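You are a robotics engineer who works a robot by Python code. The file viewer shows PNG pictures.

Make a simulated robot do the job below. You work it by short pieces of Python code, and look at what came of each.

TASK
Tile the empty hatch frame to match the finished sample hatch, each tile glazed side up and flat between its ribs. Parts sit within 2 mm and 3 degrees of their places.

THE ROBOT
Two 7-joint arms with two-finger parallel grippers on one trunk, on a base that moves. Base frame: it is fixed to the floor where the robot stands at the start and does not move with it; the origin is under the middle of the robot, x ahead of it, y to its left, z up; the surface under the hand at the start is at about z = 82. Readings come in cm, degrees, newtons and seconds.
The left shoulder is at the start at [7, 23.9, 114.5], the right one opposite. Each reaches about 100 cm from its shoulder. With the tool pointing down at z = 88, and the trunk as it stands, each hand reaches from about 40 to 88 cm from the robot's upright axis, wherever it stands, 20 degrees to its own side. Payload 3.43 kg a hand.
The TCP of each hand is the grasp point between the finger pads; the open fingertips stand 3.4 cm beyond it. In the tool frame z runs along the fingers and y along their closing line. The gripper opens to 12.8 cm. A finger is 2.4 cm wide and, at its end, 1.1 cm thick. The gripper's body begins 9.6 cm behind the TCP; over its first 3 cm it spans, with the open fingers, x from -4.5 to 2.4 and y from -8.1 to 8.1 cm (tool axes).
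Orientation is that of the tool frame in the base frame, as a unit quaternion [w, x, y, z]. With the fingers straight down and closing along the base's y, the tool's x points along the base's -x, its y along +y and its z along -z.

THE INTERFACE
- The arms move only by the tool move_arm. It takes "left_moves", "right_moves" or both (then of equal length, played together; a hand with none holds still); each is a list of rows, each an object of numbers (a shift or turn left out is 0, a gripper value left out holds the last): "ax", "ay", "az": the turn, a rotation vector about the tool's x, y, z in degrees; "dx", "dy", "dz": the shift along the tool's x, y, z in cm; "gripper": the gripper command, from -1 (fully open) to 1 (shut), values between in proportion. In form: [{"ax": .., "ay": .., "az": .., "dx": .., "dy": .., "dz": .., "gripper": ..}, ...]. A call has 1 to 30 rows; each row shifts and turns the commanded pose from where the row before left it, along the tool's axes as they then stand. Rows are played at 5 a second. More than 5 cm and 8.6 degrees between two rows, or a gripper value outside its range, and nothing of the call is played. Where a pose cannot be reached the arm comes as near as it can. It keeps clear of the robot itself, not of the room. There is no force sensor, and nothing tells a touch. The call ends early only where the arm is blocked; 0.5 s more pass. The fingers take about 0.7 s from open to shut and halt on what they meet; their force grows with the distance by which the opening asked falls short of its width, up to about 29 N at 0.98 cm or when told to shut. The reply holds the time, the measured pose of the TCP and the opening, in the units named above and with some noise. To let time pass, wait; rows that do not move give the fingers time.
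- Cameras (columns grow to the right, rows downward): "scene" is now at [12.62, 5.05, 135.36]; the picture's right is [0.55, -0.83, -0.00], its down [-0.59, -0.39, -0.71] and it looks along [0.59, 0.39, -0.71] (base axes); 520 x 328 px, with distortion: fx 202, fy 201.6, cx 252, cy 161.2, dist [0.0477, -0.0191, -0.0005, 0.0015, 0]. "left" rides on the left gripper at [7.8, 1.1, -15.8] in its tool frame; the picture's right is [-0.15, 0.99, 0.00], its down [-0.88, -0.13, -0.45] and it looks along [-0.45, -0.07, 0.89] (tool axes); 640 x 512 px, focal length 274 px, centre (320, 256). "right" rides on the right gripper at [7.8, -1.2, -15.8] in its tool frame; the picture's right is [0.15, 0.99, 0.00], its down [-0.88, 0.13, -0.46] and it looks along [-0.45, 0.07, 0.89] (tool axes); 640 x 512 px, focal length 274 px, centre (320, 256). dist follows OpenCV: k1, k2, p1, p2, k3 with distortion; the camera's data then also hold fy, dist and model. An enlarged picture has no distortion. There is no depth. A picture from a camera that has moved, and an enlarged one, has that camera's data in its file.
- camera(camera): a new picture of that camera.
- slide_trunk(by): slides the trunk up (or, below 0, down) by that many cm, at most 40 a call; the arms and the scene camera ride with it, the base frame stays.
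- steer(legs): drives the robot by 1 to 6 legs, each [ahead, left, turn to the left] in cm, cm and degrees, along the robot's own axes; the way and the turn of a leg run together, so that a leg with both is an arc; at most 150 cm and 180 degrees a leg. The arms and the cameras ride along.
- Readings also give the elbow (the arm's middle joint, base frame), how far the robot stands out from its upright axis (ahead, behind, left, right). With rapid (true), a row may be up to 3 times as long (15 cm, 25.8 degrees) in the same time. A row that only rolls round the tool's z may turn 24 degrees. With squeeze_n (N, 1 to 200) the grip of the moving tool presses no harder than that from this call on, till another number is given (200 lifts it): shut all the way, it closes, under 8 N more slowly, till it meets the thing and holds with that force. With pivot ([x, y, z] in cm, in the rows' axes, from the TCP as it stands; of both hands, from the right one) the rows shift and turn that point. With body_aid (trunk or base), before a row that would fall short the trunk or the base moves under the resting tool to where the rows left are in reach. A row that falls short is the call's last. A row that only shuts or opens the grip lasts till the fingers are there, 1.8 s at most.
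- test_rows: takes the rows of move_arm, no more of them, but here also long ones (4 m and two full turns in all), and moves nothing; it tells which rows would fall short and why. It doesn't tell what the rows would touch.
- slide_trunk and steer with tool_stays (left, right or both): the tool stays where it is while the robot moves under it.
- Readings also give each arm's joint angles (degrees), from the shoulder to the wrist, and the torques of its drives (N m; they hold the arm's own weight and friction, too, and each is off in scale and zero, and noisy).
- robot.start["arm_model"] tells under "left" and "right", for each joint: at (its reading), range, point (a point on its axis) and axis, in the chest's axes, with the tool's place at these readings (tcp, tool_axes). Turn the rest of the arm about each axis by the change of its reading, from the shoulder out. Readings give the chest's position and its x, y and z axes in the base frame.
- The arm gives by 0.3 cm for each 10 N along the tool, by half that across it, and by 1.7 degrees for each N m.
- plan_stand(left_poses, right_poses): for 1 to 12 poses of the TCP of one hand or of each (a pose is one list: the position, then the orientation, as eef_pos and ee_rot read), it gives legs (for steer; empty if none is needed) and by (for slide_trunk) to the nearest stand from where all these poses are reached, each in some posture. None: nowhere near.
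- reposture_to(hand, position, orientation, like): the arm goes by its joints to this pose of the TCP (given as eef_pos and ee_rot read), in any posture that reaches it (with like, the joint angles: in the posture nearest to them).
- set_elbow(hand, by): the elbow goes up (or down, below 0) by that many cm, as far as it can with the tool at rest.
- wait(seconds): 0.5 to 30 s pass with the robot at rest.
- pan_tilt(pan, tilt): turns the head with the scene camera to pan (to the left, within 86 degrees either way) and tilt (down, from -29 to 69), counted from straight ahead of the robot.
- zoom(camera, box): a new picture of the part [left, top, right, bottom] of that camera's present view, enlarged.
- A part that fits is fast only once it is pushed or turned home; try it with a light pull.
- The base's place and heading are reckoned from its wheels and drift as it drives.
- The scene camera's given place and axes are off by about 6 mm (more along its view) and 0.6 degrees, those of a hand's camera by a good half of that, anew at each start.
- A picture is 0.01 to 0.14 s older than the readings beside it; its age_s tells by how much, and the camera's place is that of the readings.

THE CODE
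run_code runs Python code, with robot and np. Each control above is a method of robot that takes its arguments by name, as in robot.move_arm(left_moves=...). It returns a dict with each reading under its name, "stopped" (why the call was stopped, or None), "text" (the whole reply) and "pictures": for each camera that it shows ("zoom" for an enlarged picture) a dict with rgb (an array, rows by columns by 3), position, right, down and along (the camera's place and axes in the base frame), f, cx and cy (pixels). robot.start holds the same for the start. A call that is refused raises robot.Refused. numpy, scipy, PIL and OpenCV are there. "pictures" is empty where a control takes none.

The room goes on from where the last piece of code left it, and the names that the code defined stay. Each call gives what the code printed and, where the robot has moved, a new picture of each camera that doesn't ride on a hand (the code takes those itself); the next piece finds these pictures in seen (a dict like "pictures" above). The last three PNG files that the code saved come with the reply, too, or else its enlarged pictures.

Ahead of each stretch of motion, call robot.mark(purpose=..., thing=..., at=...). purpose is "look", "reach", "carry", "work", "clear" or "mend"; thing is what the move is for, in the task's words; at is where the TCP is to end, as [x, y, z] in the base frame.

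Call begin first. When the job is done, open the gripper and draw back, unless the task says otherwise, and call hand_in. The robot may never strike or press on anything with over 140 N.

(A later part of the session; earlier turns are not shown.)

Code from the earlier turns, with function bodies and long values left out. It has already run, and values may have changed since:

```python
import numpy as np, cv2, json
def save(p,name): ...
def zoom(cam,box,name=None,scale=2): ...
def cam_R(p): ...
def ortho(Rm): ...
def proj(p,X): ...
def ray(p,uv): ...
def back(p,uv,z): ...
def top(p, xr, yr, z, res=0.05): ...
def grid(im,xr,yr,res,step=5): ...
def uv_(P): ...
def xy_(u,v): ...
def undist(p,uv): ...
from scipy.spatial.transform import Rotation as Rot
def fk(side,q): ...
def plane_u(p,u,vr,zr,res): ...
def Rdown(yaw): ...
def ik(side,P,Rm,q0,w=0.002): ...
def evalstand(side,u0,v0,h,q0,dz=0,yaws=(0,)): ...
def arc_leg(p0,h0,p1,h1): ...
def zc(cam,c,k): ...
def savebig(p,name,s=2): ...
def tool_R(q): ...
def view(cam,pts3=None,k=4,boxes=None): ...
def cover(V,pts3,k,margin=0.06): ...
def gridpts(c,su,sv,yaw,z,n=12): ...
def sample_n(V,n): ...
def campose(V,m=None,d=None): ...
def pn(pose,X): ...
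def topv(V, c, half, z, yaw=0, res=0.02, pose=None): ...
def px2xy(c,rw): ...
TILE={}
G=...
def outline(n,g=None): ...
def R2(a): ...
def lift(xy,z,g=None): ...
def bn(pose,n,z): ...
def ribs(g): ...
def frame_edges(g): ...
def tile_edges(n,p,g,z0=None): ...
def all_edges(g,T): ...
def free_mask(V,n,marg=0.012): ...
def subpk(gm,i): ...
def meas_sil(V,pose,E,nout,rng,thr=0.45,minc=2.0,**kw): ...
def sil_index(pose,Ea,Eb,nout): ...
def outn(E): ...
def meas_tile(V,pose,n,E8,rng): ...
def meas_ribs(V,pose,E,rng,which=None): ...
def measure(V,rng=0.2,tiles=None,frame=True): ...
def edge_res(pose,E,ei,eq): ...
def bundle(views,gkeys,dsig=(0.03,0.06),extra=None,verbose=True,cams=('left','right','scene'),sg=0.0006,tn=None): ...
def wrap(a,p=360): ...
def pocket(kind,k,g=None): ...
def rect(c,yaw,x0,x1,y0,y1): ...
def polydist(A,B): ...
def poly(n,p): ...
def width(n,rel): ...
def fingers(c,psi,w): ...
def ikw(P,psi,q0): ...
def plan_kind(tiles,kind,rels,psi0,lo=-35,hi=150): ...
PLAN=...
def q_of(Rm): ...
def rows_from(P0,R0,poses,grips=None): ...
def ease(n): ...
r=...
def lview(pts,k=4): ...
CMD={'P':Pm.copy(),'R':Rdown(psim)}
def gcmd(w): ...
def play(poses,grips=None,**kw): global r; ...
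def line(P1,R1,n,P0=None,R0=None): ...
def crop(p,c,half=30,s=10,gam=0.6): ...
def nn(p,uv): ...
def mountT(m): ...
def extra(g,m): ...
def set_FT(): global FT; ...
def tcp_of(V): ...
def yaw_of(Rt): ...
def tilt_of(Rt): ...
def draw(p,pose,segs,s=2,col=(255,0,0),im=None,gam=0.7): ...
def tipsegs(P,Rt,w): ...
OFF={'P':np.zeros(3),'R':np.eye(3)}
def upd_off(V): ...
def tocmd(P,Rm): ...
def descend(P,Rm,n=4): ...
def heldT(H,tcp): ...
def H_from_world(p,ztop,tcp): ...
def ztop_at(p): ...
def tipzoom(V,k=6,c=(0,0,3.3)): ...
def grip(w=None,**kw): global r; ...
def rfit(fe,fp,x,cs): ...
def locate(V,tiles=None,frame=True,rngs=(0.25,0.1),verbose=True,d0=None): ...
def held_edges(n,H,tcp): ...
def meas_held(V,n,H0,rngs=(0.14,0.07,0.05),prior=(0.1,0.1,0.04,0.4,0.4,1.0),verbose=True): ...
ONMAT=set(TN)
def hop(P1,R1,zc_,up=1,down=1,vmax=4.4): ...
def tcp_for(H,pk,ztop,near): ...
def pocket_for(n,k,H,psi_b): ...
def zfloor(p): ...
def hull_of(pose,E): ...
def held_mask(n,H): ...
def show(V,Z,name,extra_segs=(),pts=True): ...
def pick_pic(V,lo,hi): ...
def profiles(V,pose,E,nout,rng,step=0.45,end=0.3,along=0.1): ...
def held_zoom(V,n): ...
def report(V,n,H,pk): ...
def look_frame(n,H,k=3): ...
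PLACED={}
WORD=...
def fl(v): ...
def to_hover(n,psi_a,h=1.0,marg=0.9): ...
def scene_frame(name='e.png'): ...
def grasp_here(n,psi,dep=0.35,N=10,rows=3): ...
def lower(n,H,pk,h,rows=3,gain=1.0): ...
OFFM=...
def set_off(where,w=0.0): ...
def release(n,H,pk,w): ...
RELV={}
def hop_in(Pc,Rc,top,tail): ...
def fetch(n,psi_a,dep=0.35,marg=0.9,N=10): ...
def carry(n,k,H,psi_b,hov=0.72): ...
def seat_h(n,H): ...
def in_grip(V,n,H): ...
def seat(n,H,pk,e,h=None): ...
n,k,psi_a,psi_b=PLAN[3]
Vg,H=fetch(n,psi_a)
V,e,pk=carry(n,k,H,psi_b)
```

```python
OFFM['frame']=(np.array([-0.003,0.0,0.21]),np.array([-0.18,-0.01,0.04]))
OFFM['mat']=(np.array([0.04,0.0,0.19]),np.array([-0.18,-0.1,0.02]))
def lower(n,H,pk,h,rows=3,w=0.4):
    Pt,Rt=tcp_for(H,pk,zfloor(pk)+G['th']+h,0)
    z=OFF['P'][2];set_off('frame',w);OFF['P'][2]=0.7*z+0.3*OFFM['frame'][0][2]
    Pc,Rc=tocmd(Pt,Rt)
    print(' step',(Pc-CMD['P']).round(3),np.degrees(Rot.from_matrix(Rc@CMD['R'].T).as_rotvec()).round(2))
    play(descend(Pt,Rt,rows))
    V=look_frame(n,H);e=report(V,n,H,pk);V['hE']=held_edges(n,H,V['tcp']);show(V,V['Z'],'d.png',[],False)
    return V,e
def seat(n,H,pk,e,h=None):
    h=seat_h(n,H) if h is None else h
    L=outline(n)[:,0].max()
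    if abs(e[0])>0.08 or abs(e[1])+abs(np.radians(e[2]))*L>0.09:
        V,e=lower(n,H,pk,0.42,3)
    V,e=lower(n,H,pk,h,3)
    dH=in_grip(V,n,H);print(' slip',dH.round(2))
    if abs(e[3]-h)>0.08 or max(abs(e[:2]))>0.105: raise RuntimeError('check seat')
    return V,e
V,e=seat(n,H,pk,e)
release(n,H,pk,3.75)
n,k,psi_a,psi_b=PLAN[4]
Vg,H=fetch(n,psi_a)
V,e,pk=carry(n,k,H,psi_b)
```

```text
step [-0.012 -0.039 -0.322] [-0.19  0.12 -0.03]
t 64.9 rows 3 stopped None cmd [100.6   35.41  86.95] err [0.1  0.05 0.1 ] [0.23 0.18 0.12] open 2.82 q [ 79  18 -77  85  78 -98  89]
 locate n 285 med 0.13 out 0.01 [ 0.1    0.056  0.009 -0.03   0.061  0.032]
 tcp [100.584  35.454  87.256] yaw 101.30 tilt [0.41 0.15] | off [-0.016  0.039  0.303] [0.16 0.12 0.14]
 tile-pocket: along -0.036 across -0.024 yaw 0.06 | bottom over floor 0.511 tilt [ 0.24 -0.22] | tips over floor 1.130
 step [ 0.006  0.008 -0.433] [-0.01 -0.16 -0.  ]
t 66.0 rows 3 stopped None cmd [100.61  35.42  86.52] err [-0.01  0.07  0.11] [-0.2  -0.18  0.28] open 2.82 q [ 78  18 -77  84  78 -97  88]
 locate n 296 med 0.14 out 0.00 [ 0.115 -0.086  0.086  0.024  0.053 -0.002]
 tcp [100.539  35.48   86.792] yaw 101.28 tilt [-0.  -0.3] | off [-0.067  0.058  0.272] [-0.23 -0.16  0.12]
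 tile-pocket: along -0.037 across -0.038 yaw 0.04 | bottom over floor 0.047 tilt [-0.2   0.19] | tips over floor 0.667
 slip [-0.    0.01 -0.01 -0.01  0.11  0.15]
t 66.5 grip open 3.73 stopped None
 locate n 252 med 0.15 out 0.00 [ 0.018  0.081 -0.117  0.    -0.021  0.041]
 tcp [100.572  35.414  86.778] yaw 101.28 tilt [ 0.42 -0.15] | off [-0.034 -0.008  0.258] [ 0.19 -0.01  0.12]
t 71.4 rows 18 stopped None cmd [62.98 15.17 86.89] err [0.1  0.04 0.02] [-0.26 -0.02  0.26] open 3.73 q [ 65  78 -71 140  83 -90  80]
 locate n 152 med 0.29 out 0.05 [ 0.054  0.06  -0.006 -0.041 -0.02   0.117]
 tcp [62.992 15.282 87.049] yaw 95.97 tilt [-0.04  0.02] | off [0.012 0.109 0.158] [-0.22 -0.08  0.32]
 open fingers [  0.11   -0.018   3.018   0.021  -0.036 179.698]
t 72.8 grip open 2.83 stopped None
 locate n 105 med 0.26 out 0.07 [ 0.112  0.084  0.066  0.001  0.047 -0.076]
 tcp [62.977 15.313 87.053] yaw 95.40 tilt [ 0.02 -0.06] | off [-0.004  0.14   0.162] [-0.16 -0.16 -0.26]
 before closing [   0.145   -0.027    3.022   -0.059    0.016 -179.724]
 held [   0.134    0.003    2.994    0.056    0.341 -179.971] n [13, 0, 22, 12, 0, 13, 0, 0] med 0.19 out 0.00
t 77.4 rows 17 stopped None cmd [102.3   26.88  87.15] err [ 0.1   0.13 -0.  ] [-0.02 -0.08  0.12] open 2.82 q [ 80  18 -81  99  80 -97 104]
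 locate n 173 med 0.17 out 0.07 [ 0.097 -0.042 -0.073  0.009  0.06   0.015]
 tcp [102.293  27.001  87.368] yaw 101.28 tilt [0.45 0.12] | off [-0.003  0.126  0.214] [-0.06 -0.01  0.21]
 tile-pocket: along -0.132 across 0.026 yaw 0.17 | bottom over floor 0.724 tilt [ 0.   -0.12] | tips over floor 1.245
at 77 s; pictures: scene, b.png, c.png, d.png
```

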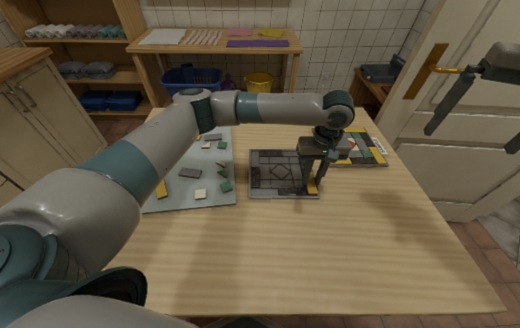

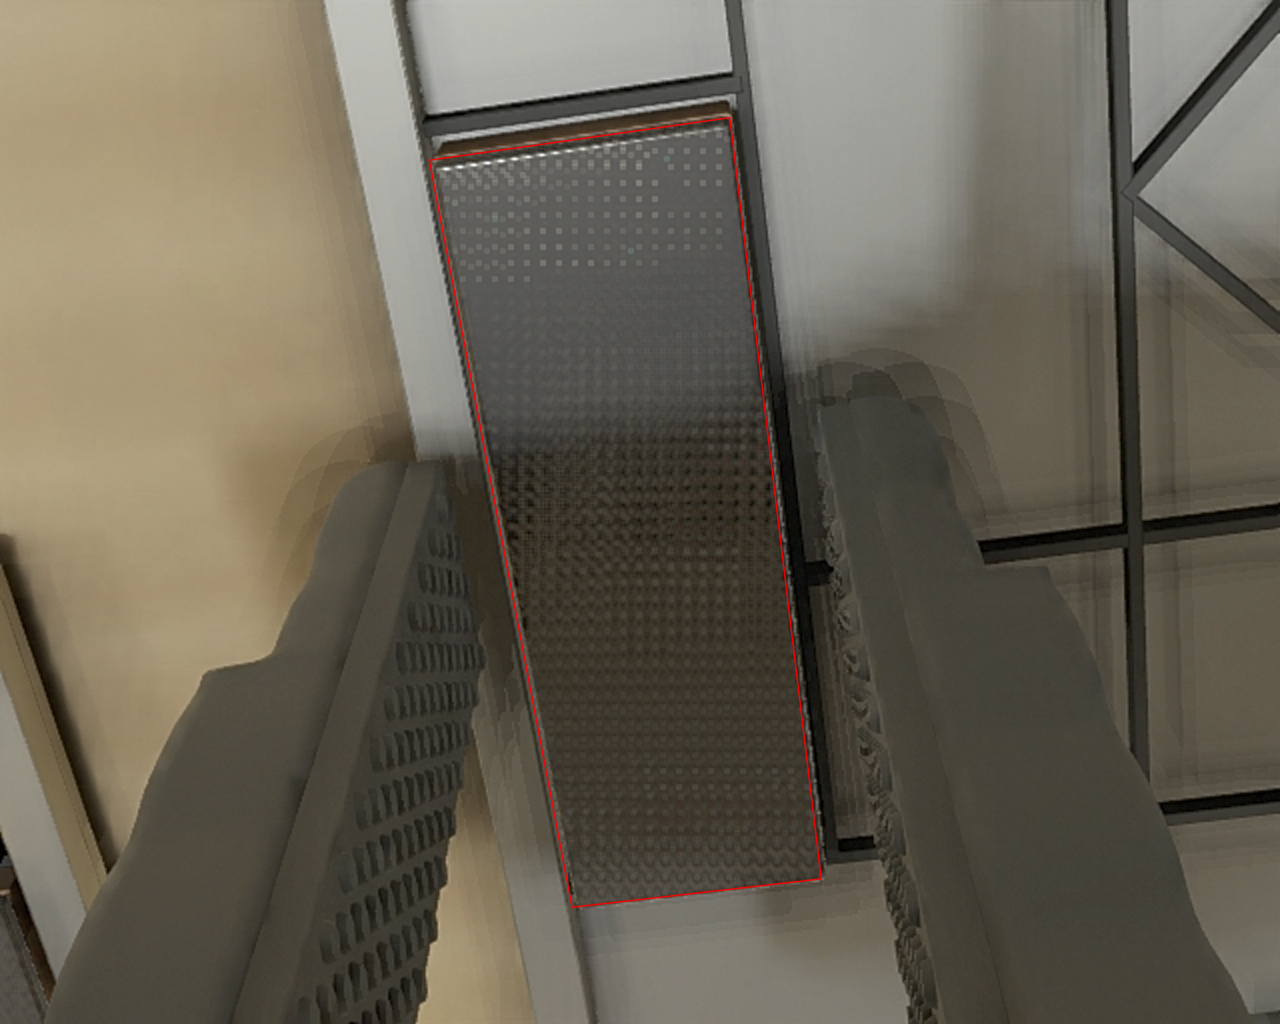

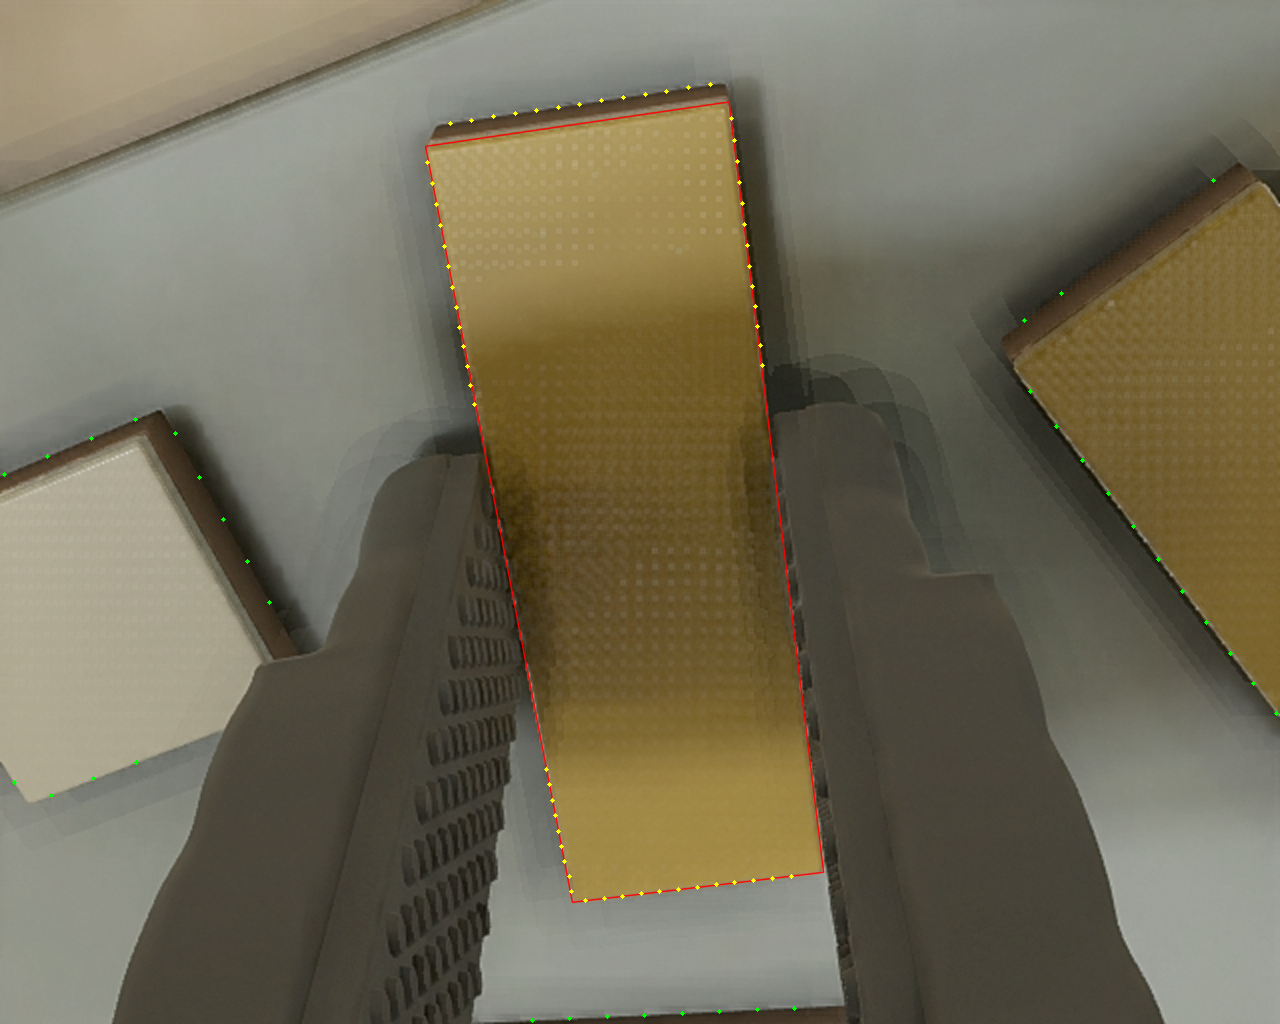

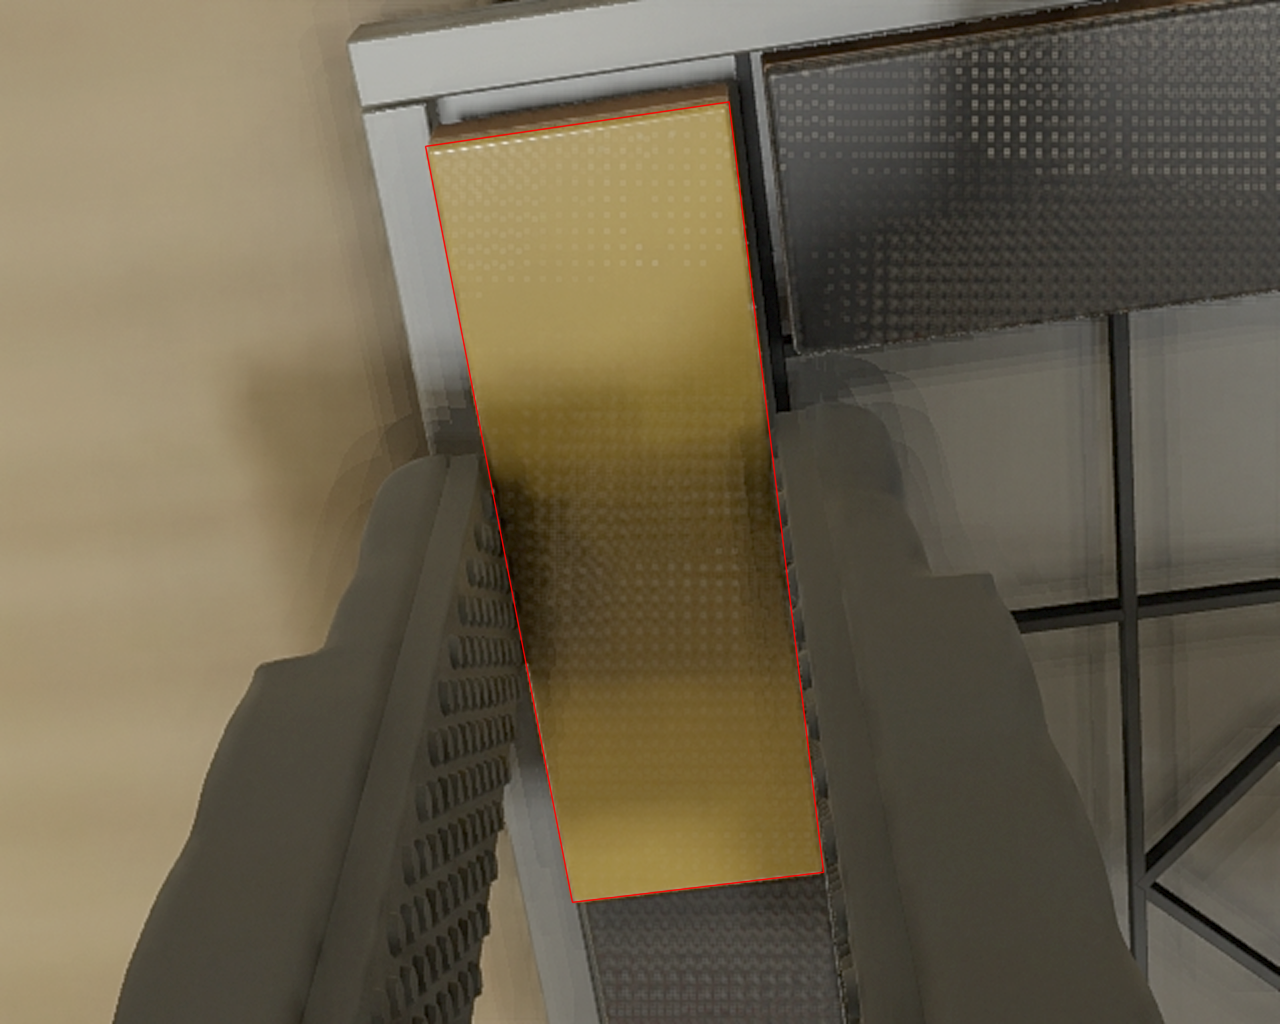

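```python
SAMP=[((88,39),11,(-0.026,-0.065,0.222),(-0.14,-0.07,0.03)),((88,39),11,(-0.032,-0.027,0.174),(-0.17,-0.05,-0.16)),((88,39),11,(0.012,-0.018,0.141),(-0.24,-0.03,0.17)),((88,39),11,(-0.01,-0.038,0.146),(-0.29,0,0.17)),
((97,23),11,(0.105,0.039,0.211),(-0.24,-0.06,0.08)),((97,23),11,(-0.021,0,0.206),(-0.37,0.06,0.1)),((97,23),11,(-0.027,-0.006,0.215),(-0.45,0.12,0.09)),((97,23),11,(0.052,0.058,0.215),(0.01,0.28,0.1)),
((84,26),101,(-0.015,0.001,0.267),(-0.18,-0.03,-0.12)),((84,26),101,(-0.036,-0.043,0.249),(-0.15,-0.08,-0.24)),((84,26),101,(-0.036,0.052,0.217),(-0.17,-0.11,0.23)),
((100,35),101,(-0.002,0.06,0.213),(0.13,-0.29,0.13)),((100,35),101,(-0.016,0.039,0.303),(0.16,0.12,0.14)),((100,35),101,(-0.067,0.058,0.272),(-0.23,-0.16,0.12)),((100,35),101,(-0.034,-0.008,0.258),(0.19,-0.01,0.12)),
((102,27),101,(-0.003,0.126,0.214),(-0.06,-0.01,0.21)),
((59,31),47,(0.068,-0.049,0.128),(-0.23,-0.29,-0.08)),((59,31),47,(0.076,-0.01,0.141),(-0.07,-0.11,0.08)),((59,31),47,(0.06,0.027,0.161),(-0.25,-0.18,0.09)),
((69,34),4,(-0.048,-0.034,0.151),(-0.24,0.12,0.09)),((69,34),4,(0.028,0.053,0.191),(-0.29,-0.09,0.2)),((62,52),58,(-0.01,-0.009,0.164),(-0.28,-0.15,0.01)),((62,52),58,(0.038,-0.065,0.2),(-0.15,-0.15,0.04)),
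((45,22),135,(0.105,-0.034,0.21),(-0.1,-0.04,-0.16)),((45,22),135,(0.086,0.012,0.231),(0.11,-0.15,-0.16)),((63,15),96,(0.012,0.109,0.158),(-0.22,-0.08,0.32)),((63,15),96,(-0.004,0.14,0.162),(-0.16,-0.16,-0.26))]
SAMP=[(np.array(a,float),b,np.r_[c,d]) for a,b,c,d in SAMP]
_upd=upd_off
def upd_off(V):
    _upd(V);SAMP.append((CMD['P'][:2].copy(),yaw_of(CMD['R']),np.r_[OFF['P'],np.degrees(Rot.from_matrix(OFF['R']).as_rotvec())]))
def mean_off(P,psi):
    X=np.array([s[0] for s in SAMP]);Y=np.array([s[1] for s in SAMP]);O=np.array([s[2] for s in SAMP])
    def K(Xa,Ya,Xb,Yb):
        kp=np.exp(-((Xa[:,None]-Xb[None])**2).sum(-1)/2/22**2);ky=np.cos(np.radians(Ya[:,None]-Yb[None]))
        return 0.5*kp+0.25*ky+0.1*kp*ky
    mu=O.mean(0);return mu+(K(np.array([P[:2]]),np.array([psi]),X,Y)@np.linalg.solve(K(X,Y,X,Y)+np.eye(len(X)),O-mu))[0]
def set_off(P,psi,w=0.0,wz=None):
    m=mean_off(P,psi);cur=np.r_[OFF['P'],np.degrees(Rot.from_matrix(OFF['R']).as_rotvec())]
    ww=np.array([w,w,w if wz is None else wz,w*0.5,w*0.5,w*0.5]);o=m+ww*(cur-m)
    OFF['P']=o[:3];OFF['R']=Rot.from_rotvec(np.radians(o[3:])).as_matrix()
def lower(n,H,pk,h,rows=3,w=0.4):
    Pt,Rt=tcp_for(H,pk,zfloor(pk)+G['th']+h,0)
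    set_off(Pt,yaw_of(Rt),w,0.6)
    Pc,Rc=tocmd(Pt,Rt)
    print(' step',(Pc-CMD['P']).round(3),np.degrees(Rot.from_matrix(Rc@CMD['R'].T).as_rotvec()).round(2))
    play(descend(Pt,Rt,rows))
    V=look_frame(n,H);e=report(V,n,H,pk);V['hE']=held_edges(n,H,V['tcp']);show(V,V['Z'],'d.png',[],False)
    return V,e
def fetch(n,psi_a,dep=0.35,marg=0.9,N=10,sx=0.0):
    p=TILE[n];rel=round((psi_a-p[2])/90)*90;psi=p[2]+rel;w=width(n,rel)+marg
    tgt=np.r_[p[:2],ztop_at(p)+3.4-dep]-Rdown(psi)[:,0]*sx
    robot.mark(purpose='reach',thing=WORD[n[0]],at=fl(tgt));set_off(tgt,psi)
    ps=hop_in(*tocmd(tgt,Rdown(psi)),91.0,(2.2,1.3,0.5,0.1,0))
    play(ps,[None]+[gcmd(w)]*(len(ps)-1) if abs(w-r['left_opening'])>0.3 else None)
    V=lview(gridpts(p,8,10,psi,84),3);locate(V,ONMAT,frame=False);upd_off(V)
    H0=H_from_world(p,ztop_at(p),V['tcp']);print(' open fingers',H0.round(3))
    if abs(H0[1])>0.25 or abs(3.4-H0[2]-dep)>0.09: raise RuntimeError('check grasp')
    return grasp_here(n,psi,dep,N,rows=0)
def carry(n,k,H,psi_b,hov=0.72):
    pk=pocket_for(n,k,H,psi_b)
    Pt,Rt=tcp_for(H,pk,zfloor(pk)+G['th']+hov,psi_b)
    robot.mark(purpose='carry',thing=WORD[n[0]],at=fl(Pt-[0,0,hov-0.1]));set_off(Pt,yaw_of(Rt))
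    play(hop_in(*tocmd(Pt,Rt),90.8,(2.0,1.2,0.5,0.1,0)))
    V=look_frame(n,H);e=report(V,n,H,pk);V['hE']=held_edges(n,H,V['tcp']);show(V,V['Z'],'d.png',[],False)
    return V,e,pk
def yshift(k,psi_b):
    # the tile sticks out farther toward the frame's corner
    corner_dir=R2(G['fyaw']+90*k)@[0,-1];return 0.3*np.sign(Rdown(psi_b)[:2,0]@corner_dir)
print(mean_off(CMD['P'],101).round(3),[yshift(a[1],a[3]) for a in PLAN[4:8]])
V,e=seat(n,H,pk,e)
release(n,H,pk,3.75)
n,k,psi_a,psi_b=PLAN[5]
Vg,H=fetch(n,psi_a,sx=yshift(k,psi_b))
V,e,pk=carry(n,k,H,psi_b)
```

```text
[-0.01   0.045  0.244 -0.049 -0.044  0.088] [np.float64(0.3), np.float64(-0.3), np.float64(0.3), np.float64(-0.3)]
 step [ 0.004 -0.077 -0.316] [-0.13  0.03 -0.07]
t 78.1 rows 3 stopped None cmd [102.3   26.8   86.84] err [0.12 0.05 0.  ] [ 0.11 -0.11  0.19] open 2.82 q [ 79  18 -82  99  80 -97 104]
 locate n 172 med 0.21 out 0.04 [-0.032  0.004  0.016 -0.02   0.005 -0.009]
 tcp [102.313  26.825  87.139] yaw 101.25 tilt [0.43 0.08] | off [0.014 0.027 0.301] [ 0.06 -0.07  0.25]
 tile-pocket: along 0.046 across 0.015 yaw 0.14 | bottom over floor 0.494 tilt [-0.04 -0.11] | tips over floor 1.016
 step [-0.008  0.041 -0.374] [-0.04  0.02 -0.03]
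t 78.9 rows 3 stopped None cmd [102.29  26.84  86.46] err [ 0.11 -0.11  0.09] [ 0.14 -0.13  0.22] open 2.82 q [ 79  18 -82  99  80 -96 104]
 locate n 147 med 0.23 out 0.05 [ 0.133 -0.044 -0.06   0.031  0.036  0.029]
 tcp [102.271  26.873  86.676] yaw 101.32 tilt [0.38 0.13] | off [-0.02   0.034  0.213] [ 0.04 -0.05  0.34]
 tile-pocket: along -0.005 across -0.021 yaw 0.21 | bottom over floor 0.032 tilt [ 0.   -0.05] | tips over floor 0.553
 slip [ 0.01  0.   -0.02 -0.01 -0.04  0.02]
t 79.5 grip open 3.74 stopped None
 locate n 142 med 0.27 out 0.07 [ 0.121 -0.011 -0.01   0.037  0.044  0.041]
 tcp [102.259  26.894  86.713] yaw 100.73 tilt [0.35 0.06] | off [-0.032  0.056  0.249] [ 0.01 -0.11 -0.24]
t 84.3 rows 19 stopped None cmd [55.68 15.79 86.88] err [ 0.05  0.12 -0.01] [-0.14  0.03 -0.36] open 3.74 q [ 69  89 -76 135  84 -85  96]
 locate n 136 med 0.33 out 0.02 [ 0.087  0.097 -0.063  0.041  0.041 -0.004]
 tcp [55.714 15.912 87.01 ] yaw 126.36 tilt [ 0.01 -0.03] | off [0.031 0.126 0.129] [-0.08 -0.15 -0.25]
 open fingers [  -0.232    0.045    2.98    -0.025   -0.01  -179.789]
t 85.8 grip open 2.84 stopped None
 locate n 90 med 0.17 out 0.02 [-0.01   0.073 -0.025  0.04   0.02   0.063]
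 tcp [55.747 15.925 87.001] yaw 126.73 tilt [ 0.1 -0.1] | off [0.063 0.138 0.119] [ 0.01 -0.22  0.12]
 before closing [ -0.241   0.083   2.971  -0.134   0.019 179.843]
 held [ -0.232   0.005   2.935  -0.02    0.172 179.942] n [12, 0, 23, 12, 0, 13, 0, 0] med 0.18 out 0.00
t 89.5 rows 16 stopped None cmd [82.63 34.92 87.08] err [ 0.09 -0.11 -0.02] [ 0.07 -0.25 -0.05] open 2.84 q [ 78  42 -78 102  81 -96  83]
 locate n 248 med 0.13 out 0.02 [-0.061  0.013  0.003 -0.024 -0.033  0.001]
 tcp [82.658 34.933 87.27 ] yaw 101.13 tilt [ 0.34 -0.21] | off [0.032 0.014 0.185] [ 0.07 -0.32 -0.04]
 tile-pocket: along 0.002 across 0.064 yaw -0.07 | bottom over floor 0.685 tilt [-0.22 -0.17] | tips over floor 1.145
at 90 s; pictures: scene, b.png, c.png, d.png
```

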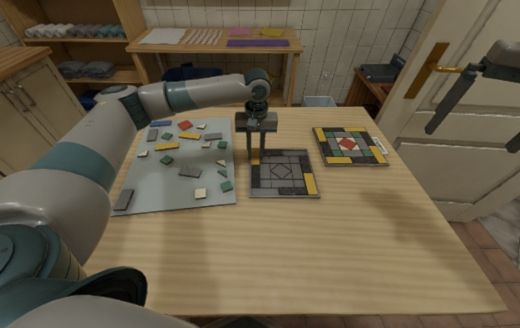

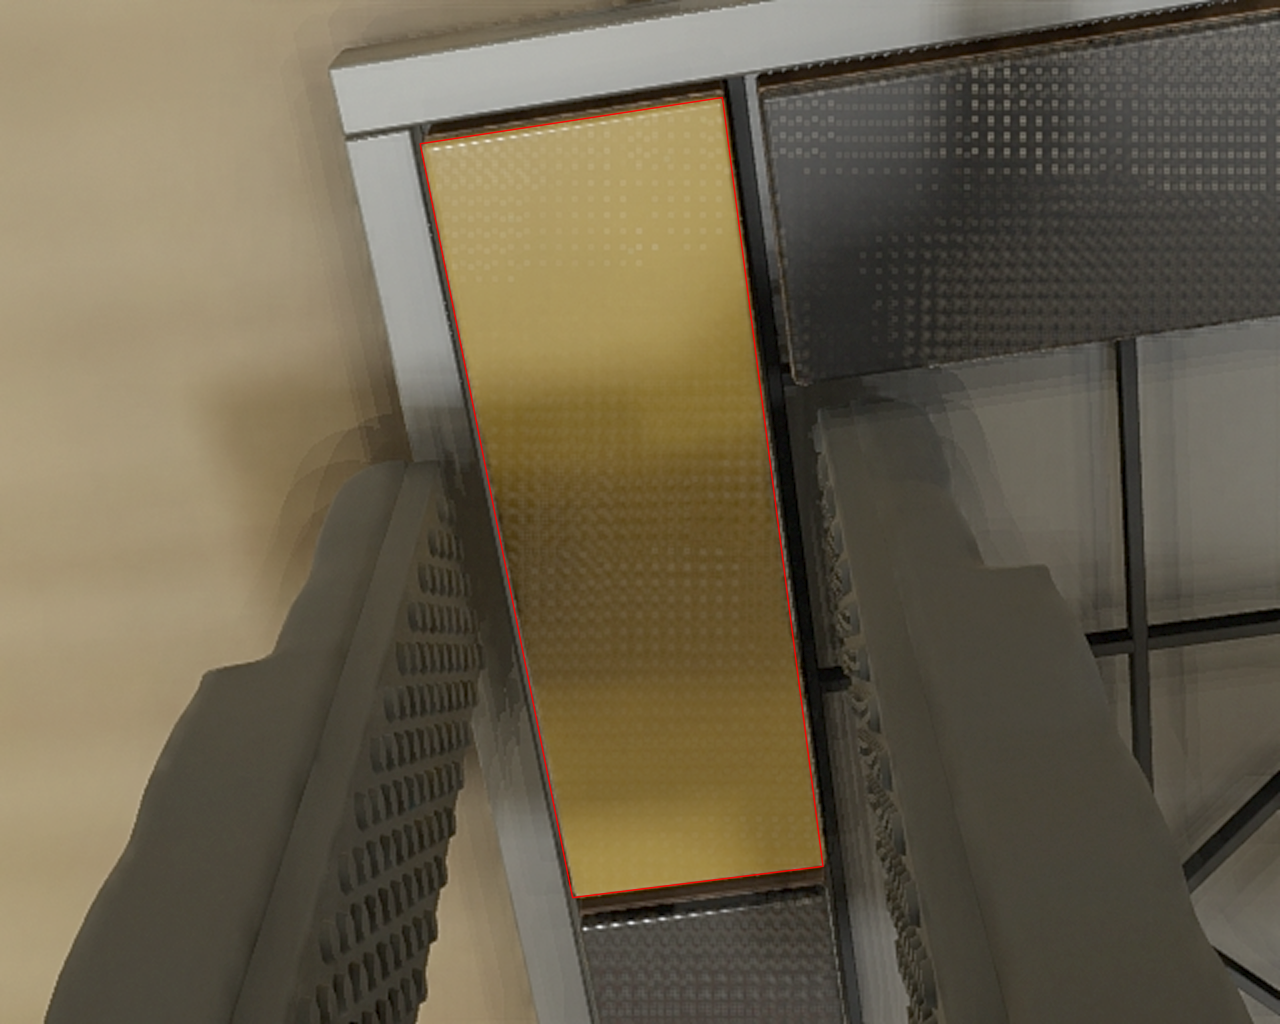

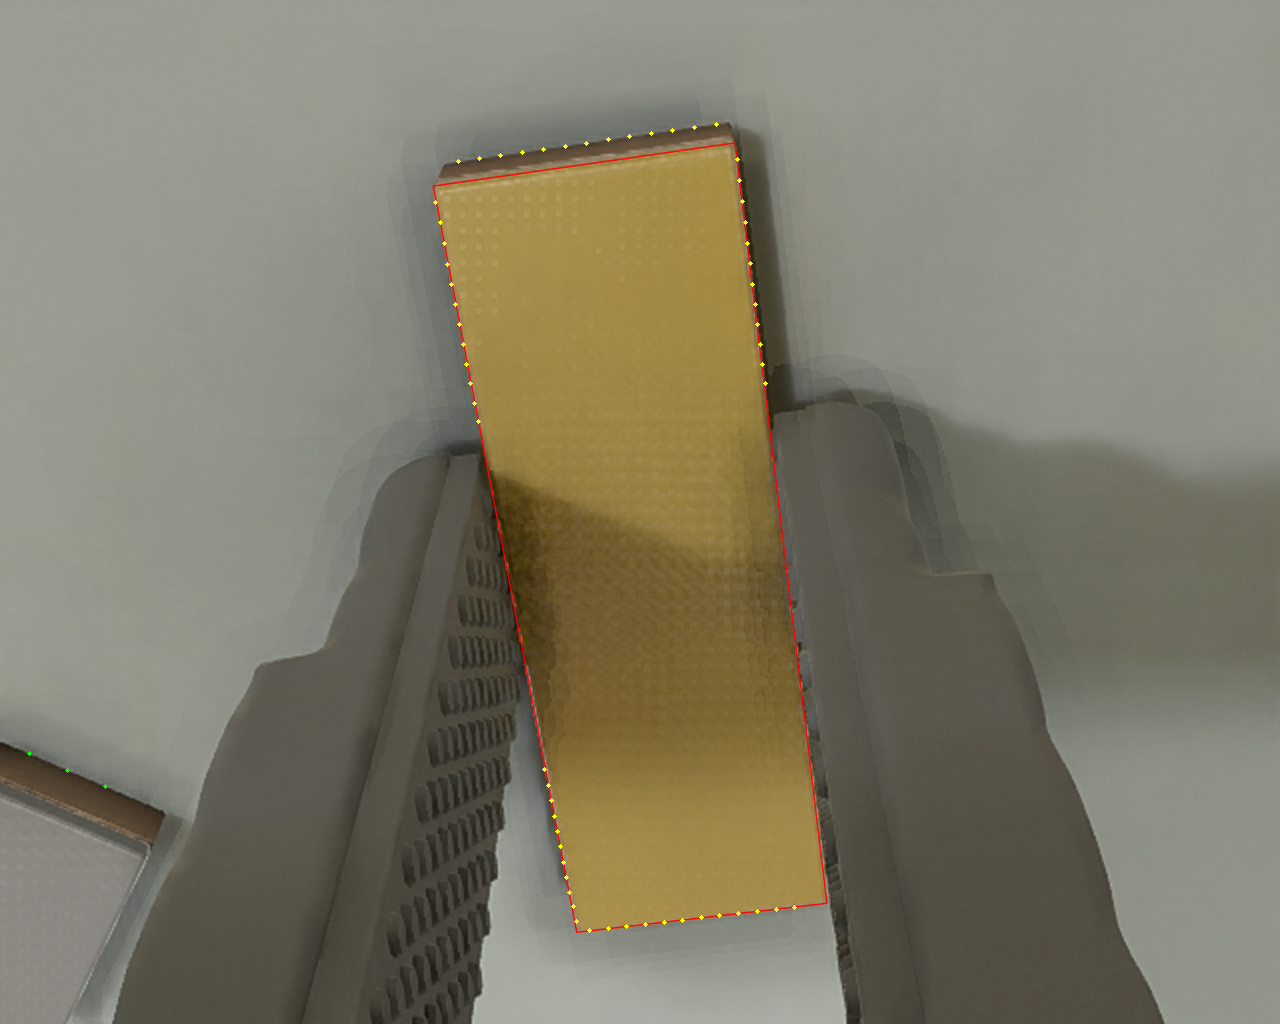

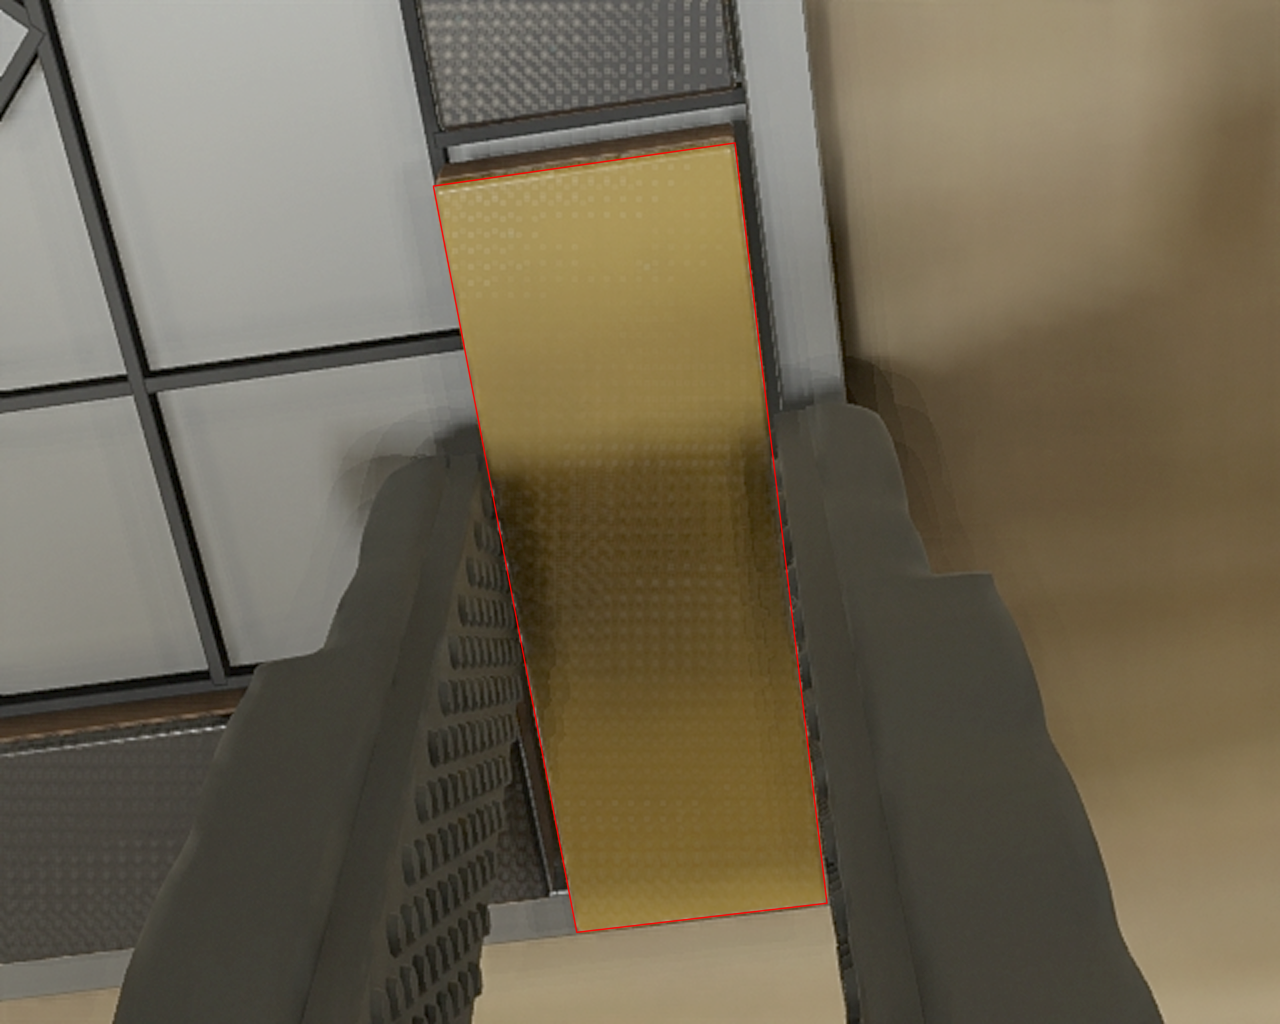

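```python
V,e=seat(n,H,pk,e)
release(n,H,pk,3.75)
n,k,psi_a,psi_b=PLAN[6]
Vg,H=fetch(n,psi_a,dep=0.33,sx=yshift(k,psi_b))
V,e,pk=carry(n,k,H,psi_b)
```

```text
step [-0.024  0.    -0.537] [-0.05  0.07  0.02]
t 91.0 rows 3 stopped None cmd [82.6  34.92 86.55] err [ 0.21  0.05 -0.07] [-0.08  0.15 -0.07] open 2.84 q [ 78  41 -78 101  81 -96  83]
 locate n 254 med 0.13 out 0.02 [-0.076  0.011 -0.026  0.037  0.026 -0.044]
 tcp [82.669 35.013 86.713] yaw 101.11 tilt [0.17 0.29] | off [0.066 0.094 0.165] [-0.04  0.11 -0.09]
 tile-pocket: along -0.070 across 0.056 yaw -0.09 | bottom over floor 0.129 tilt [0.28 0.  ] | tips over floor 0.589
 slip [ 0.    0.   -0.02  0.05  0.05  0.03]
t 91.6 grip open 3.74 stopped None
 locate n 246 med 0.13 out 0.01 [ 0.012  0.088 -0.033 -0.02  -0.051 -0.031]
 tcp [82.559 34.979 86.709] yaw 101.12 tilt [0.11 0.36] | off [-0.044  0.06   0.161] [-0.1   0.17 -0.07]
t 96.3 rows 18 stopped None cmd [48.75 34.15 86.94] err [-0.04 -0.03 -0.18] [-0.38 -0.38 -0.17] open 3.74 q [ 72  76 -74  97  86 -89 -33]
 locate n 212 med 0.31 out 0.12 [-0.048  0.001 -0.157  0.002  0.032  0.036]
 tcp [48.795 34.158 87.06 ] yaw 23.02 tilt [-0.13 -0.18] | off [0.045 0.011 0.119] [-0.34 -0.29 -0.11]
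 open fingers [   0.311   -0.012    3.025   -0.192    0.114 -179.843]
t 97.5 grip open 2.84 stopped None
 locate n 170 med 0.27 out 0.12 [-0.063  0.162 -0.042 -0.038 -0.05   0.071]
 tcp [48.848 34.191 87.1  ] yaw 23.05 tilt [ 0.1  -0.18] | off [0.098 0.043 0.16 ] [-0.1  -0.3  -0.08]
 before closing [   0.377   -0.032    3.064    0.022    0.207 -179.876]
 held [   0.348    0.005    3.014    0.146    0.394 -180.084] n [15, 0, 23, 12, 0, 13, 0, 0] med 0.29 out 0.00
t 102.3 rows 18 stopped None cmd [88.55 21.13 87.19] err [ 0.05 -0.06 -0.03] [ 0.03 -0.03 -0.01] open 2.83 q [ 78  38 -81 123  82 -96  19]
 locate n 175 med 0.15 out 0.11 [-0.024 -0.031 -0.088 -0.009 -0.041  0.002]
 tcp [88.488 21.227 87.373] yaw 11.12 tilt [ 0.42 -0.4 ] | off [-0.058  0.102  0.186] [-0.05 -0.01 -0.03]
 tile-pocket: along 0.041 across -0.111 yaw -0.10 | bottom over floor 0.710 tilt [-0.04 -0.2 ] | tips over floor 1.252
at 102 s; pictures: scene, b.png, c.png, d.png
```

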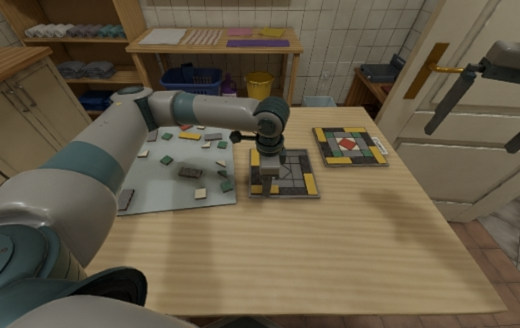

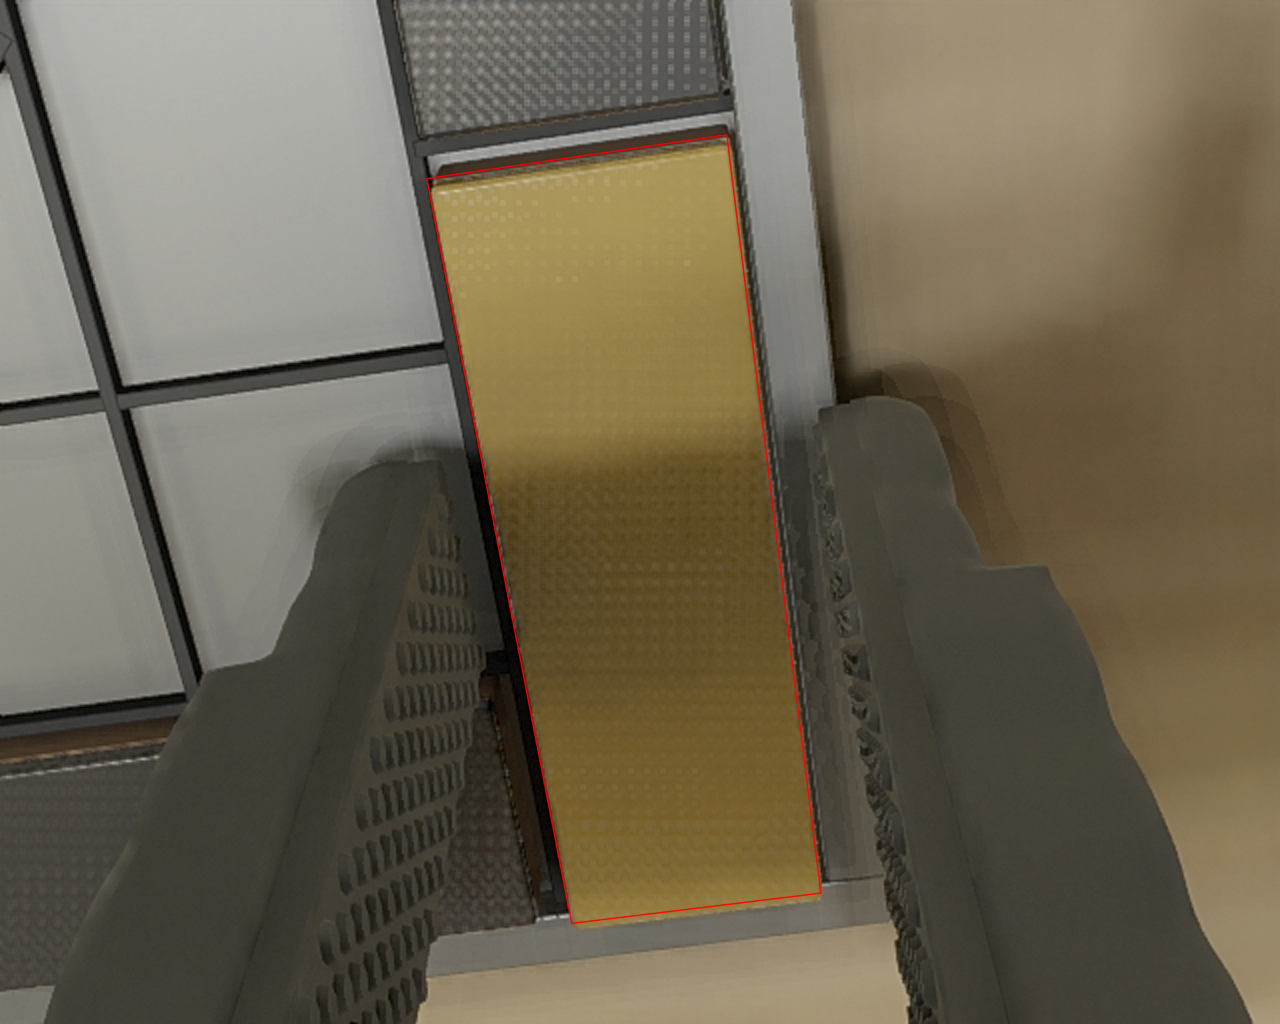

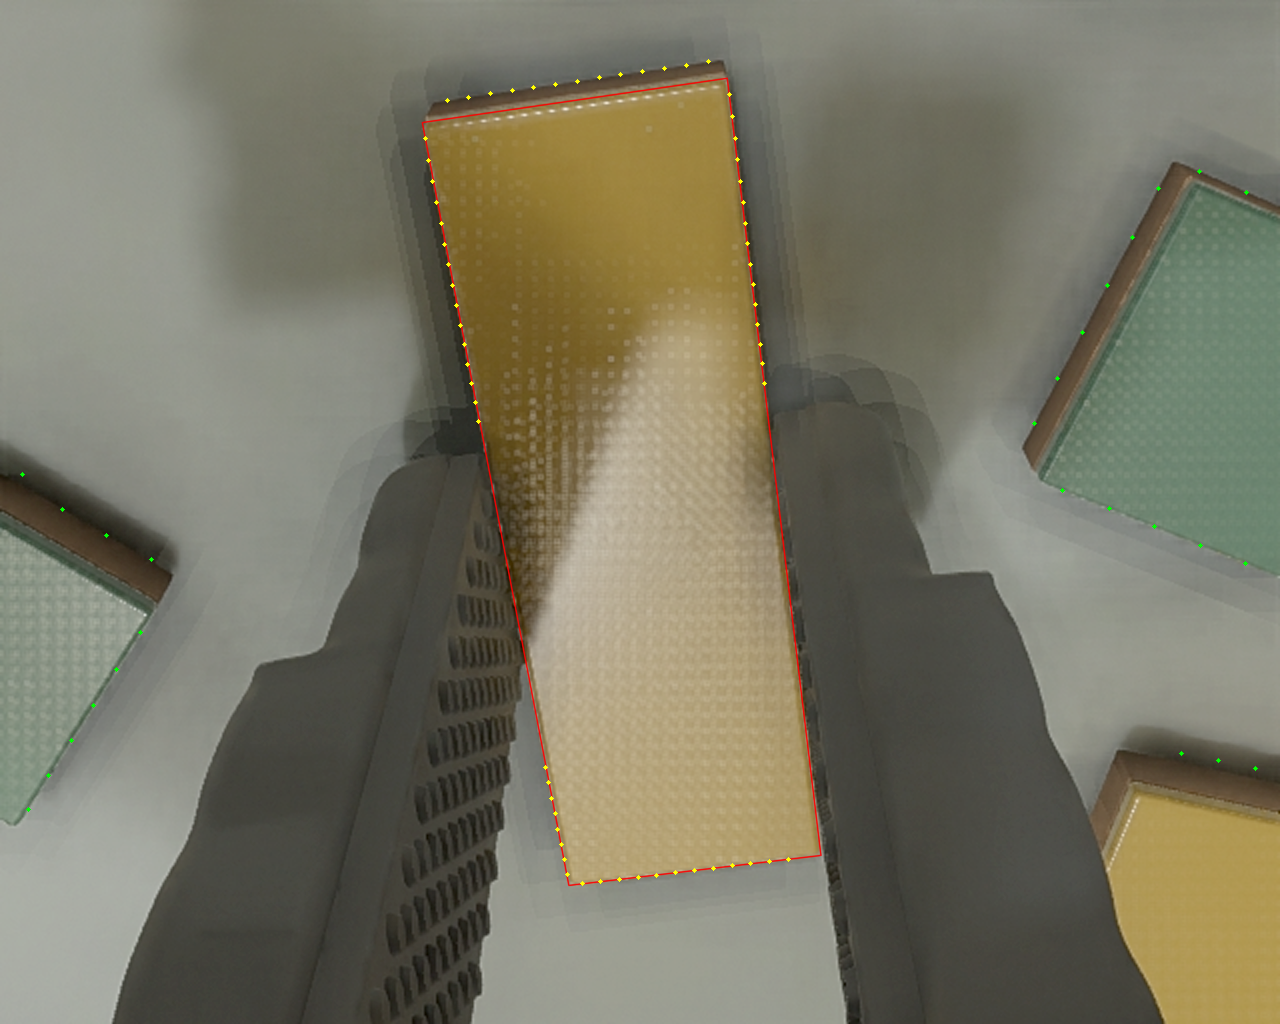

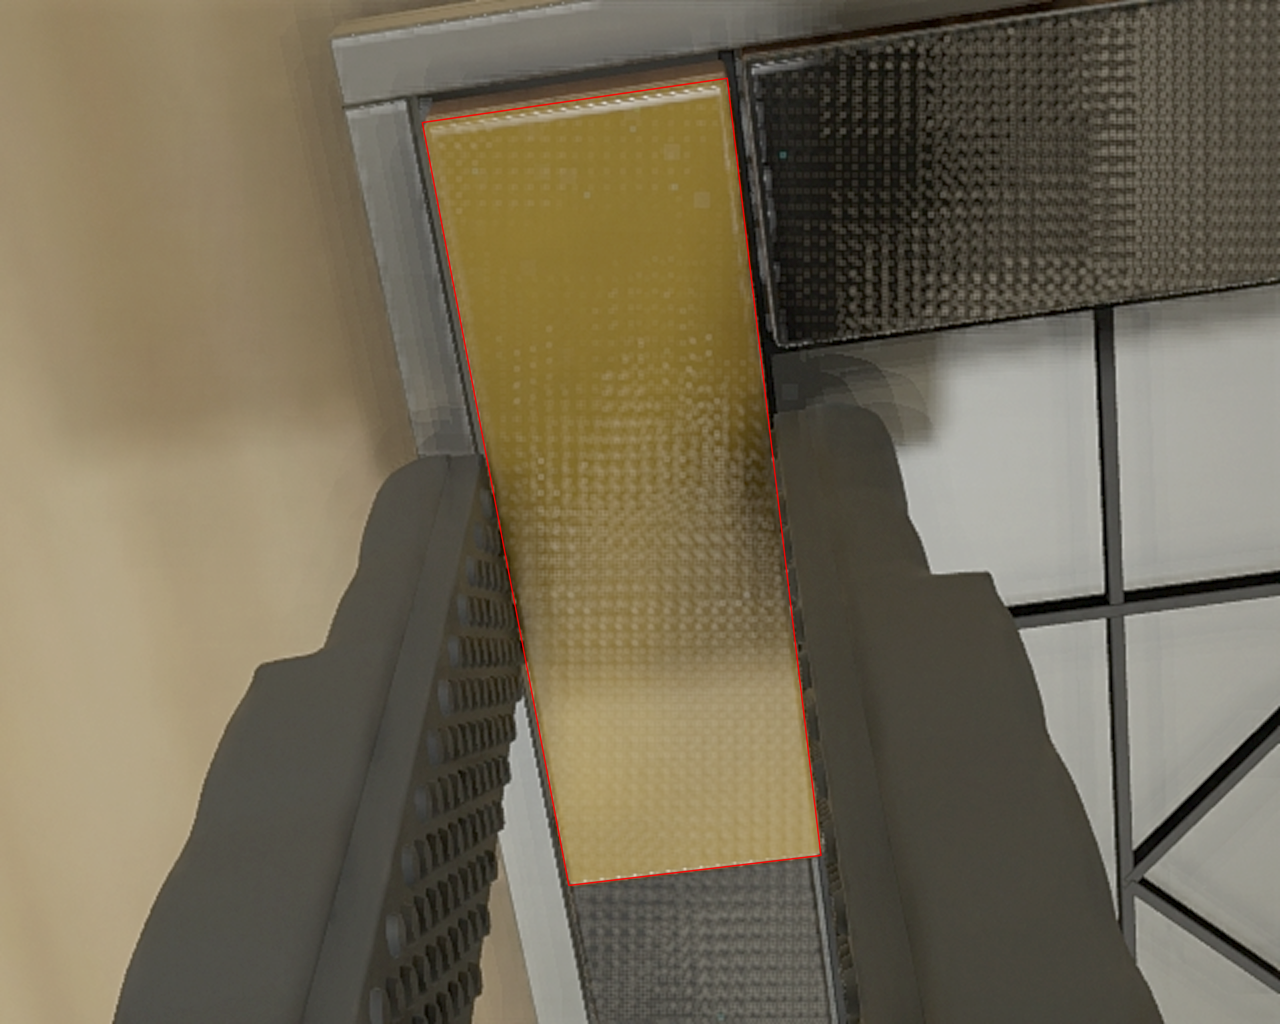

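```python
V,e=seat(n,H,pk,e)
release(n,H,pk,3.75)
n,k,psi_a,psi_b=PLAN[7]
Vg,H=fetch(n,psi_a,dep=0.33,sx=yshift(k,psi_b))
V,e,pk=carry(n,k,H,psi_b)
```

```text
step [ 0.031 -0.042 -0.294] [-0.06  0.01  0.03]
t 103.2 rows 3 stopped None cmd [88.58 21.08 86.89] err [-0.07  0.15 -0.18] [ 0.09 -0.04 -0.04] open 2.83 q [ 78  37 -81 123  82 -96  19]
 locate n 159 med 0.19 out 0.13 [ 0.065  0.016 -0.17  -0.007 -0.023  0.001]
 tcp [88.617 21.225 87.004] yaw 11.11 tilt [ 0.54 -0.36] | off [0.04  0.142 0.11 ] [ 0.13  0.01 -0.07]
 tile-pocket: along -0.085 across -0.093 yaw -0.11 | bottom over floor 0.341 tilt [-0.   -0.32] | tips over floor 0.883
 step [-0.042 -0.025 -0.289] [-0.07 -0.    0.02]
t 104.1 rows 3 stopped None cmd [88.53 21.06 86.61] err [-0.    0.08 -0.06] [ 0.16 -0.04 -0.07] open 2.83 q [ 77  37 -81 123  81 -96  19]
 locate n 172 med 0.16 out 0.12 [-0.097 -0.048 -0.149 -0.007 -0.035 -0.013]
 tcp [88.53  21.171 86.754] yaw 11.10 tilt [ 0.43 -0.37] | off [-0.005  0.113  0.149] [ 0.1   0.01 -0.1 ]
 tile-pocket: along 0.013 across -0.050 yaw -0.12 | bottom over floor 0.091 tilt [-0.01 -0.21] | tips over floor 0.633
 slip [ 0.04  0.01 -0.04  0.02 -0.2   0.06]
t 104.7 grip open 3.73 stopped None
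 locate n 156 med 0.17 out 0.13 [-0.096 -0.039 -0.154 -0.006 -0.06  -0.011]
 tcp [88.51  21.124 86.775] yaw 11.08 tilt [ 0.34 -0.31] | off [-0.024  0.065  0.17 ] [ 0.    0.06 -0.13]
t 109.2 rows 17 stopped None cmd [54.11 41.66 86.95] err [ 0.06 -0.1  -0.18] [-0.   -0.03  0.09] open 3.73 q [ 78  64 -77  85  84 -91 -55]
 locate n 182 med 0.49 out 0.17 [-0.052  0.064 -0.073  0.003 -0.042  0.123]
 tcp [54.212 41.656 86.994] yaw 1.34 tilt [0.23 0.13] | off [ 0.1   -0.006  0.04 ] [-0.   -0.02  0.18]
 open fingers [ -0.248  -0.014   2.956   0.231  -0.122 179.84 ]
Traceback (most recent call last):
  File "code44", line 5, in <module>
    Vg,H=fetch(n,psi_a,dep=0.33,sx=yshift(k,psi_b))
         ~~~~~^^^^^^^^^^^^^^^^^^^^^^^^^^^^^^^^^^^^^
  File "code42", line 40, in fetch
    if abs(H0[1])>0.25 or abs(3.4-H0[2]-dep)>0.09: raise RuntimeError('check grasp')
                                                   ^^^^^^^^^^^^^^^^^^^^^^^^^^^^^^^^^
RuntimeError: check grasp
at 109 s; pictures: scene, d.png, b.png
```

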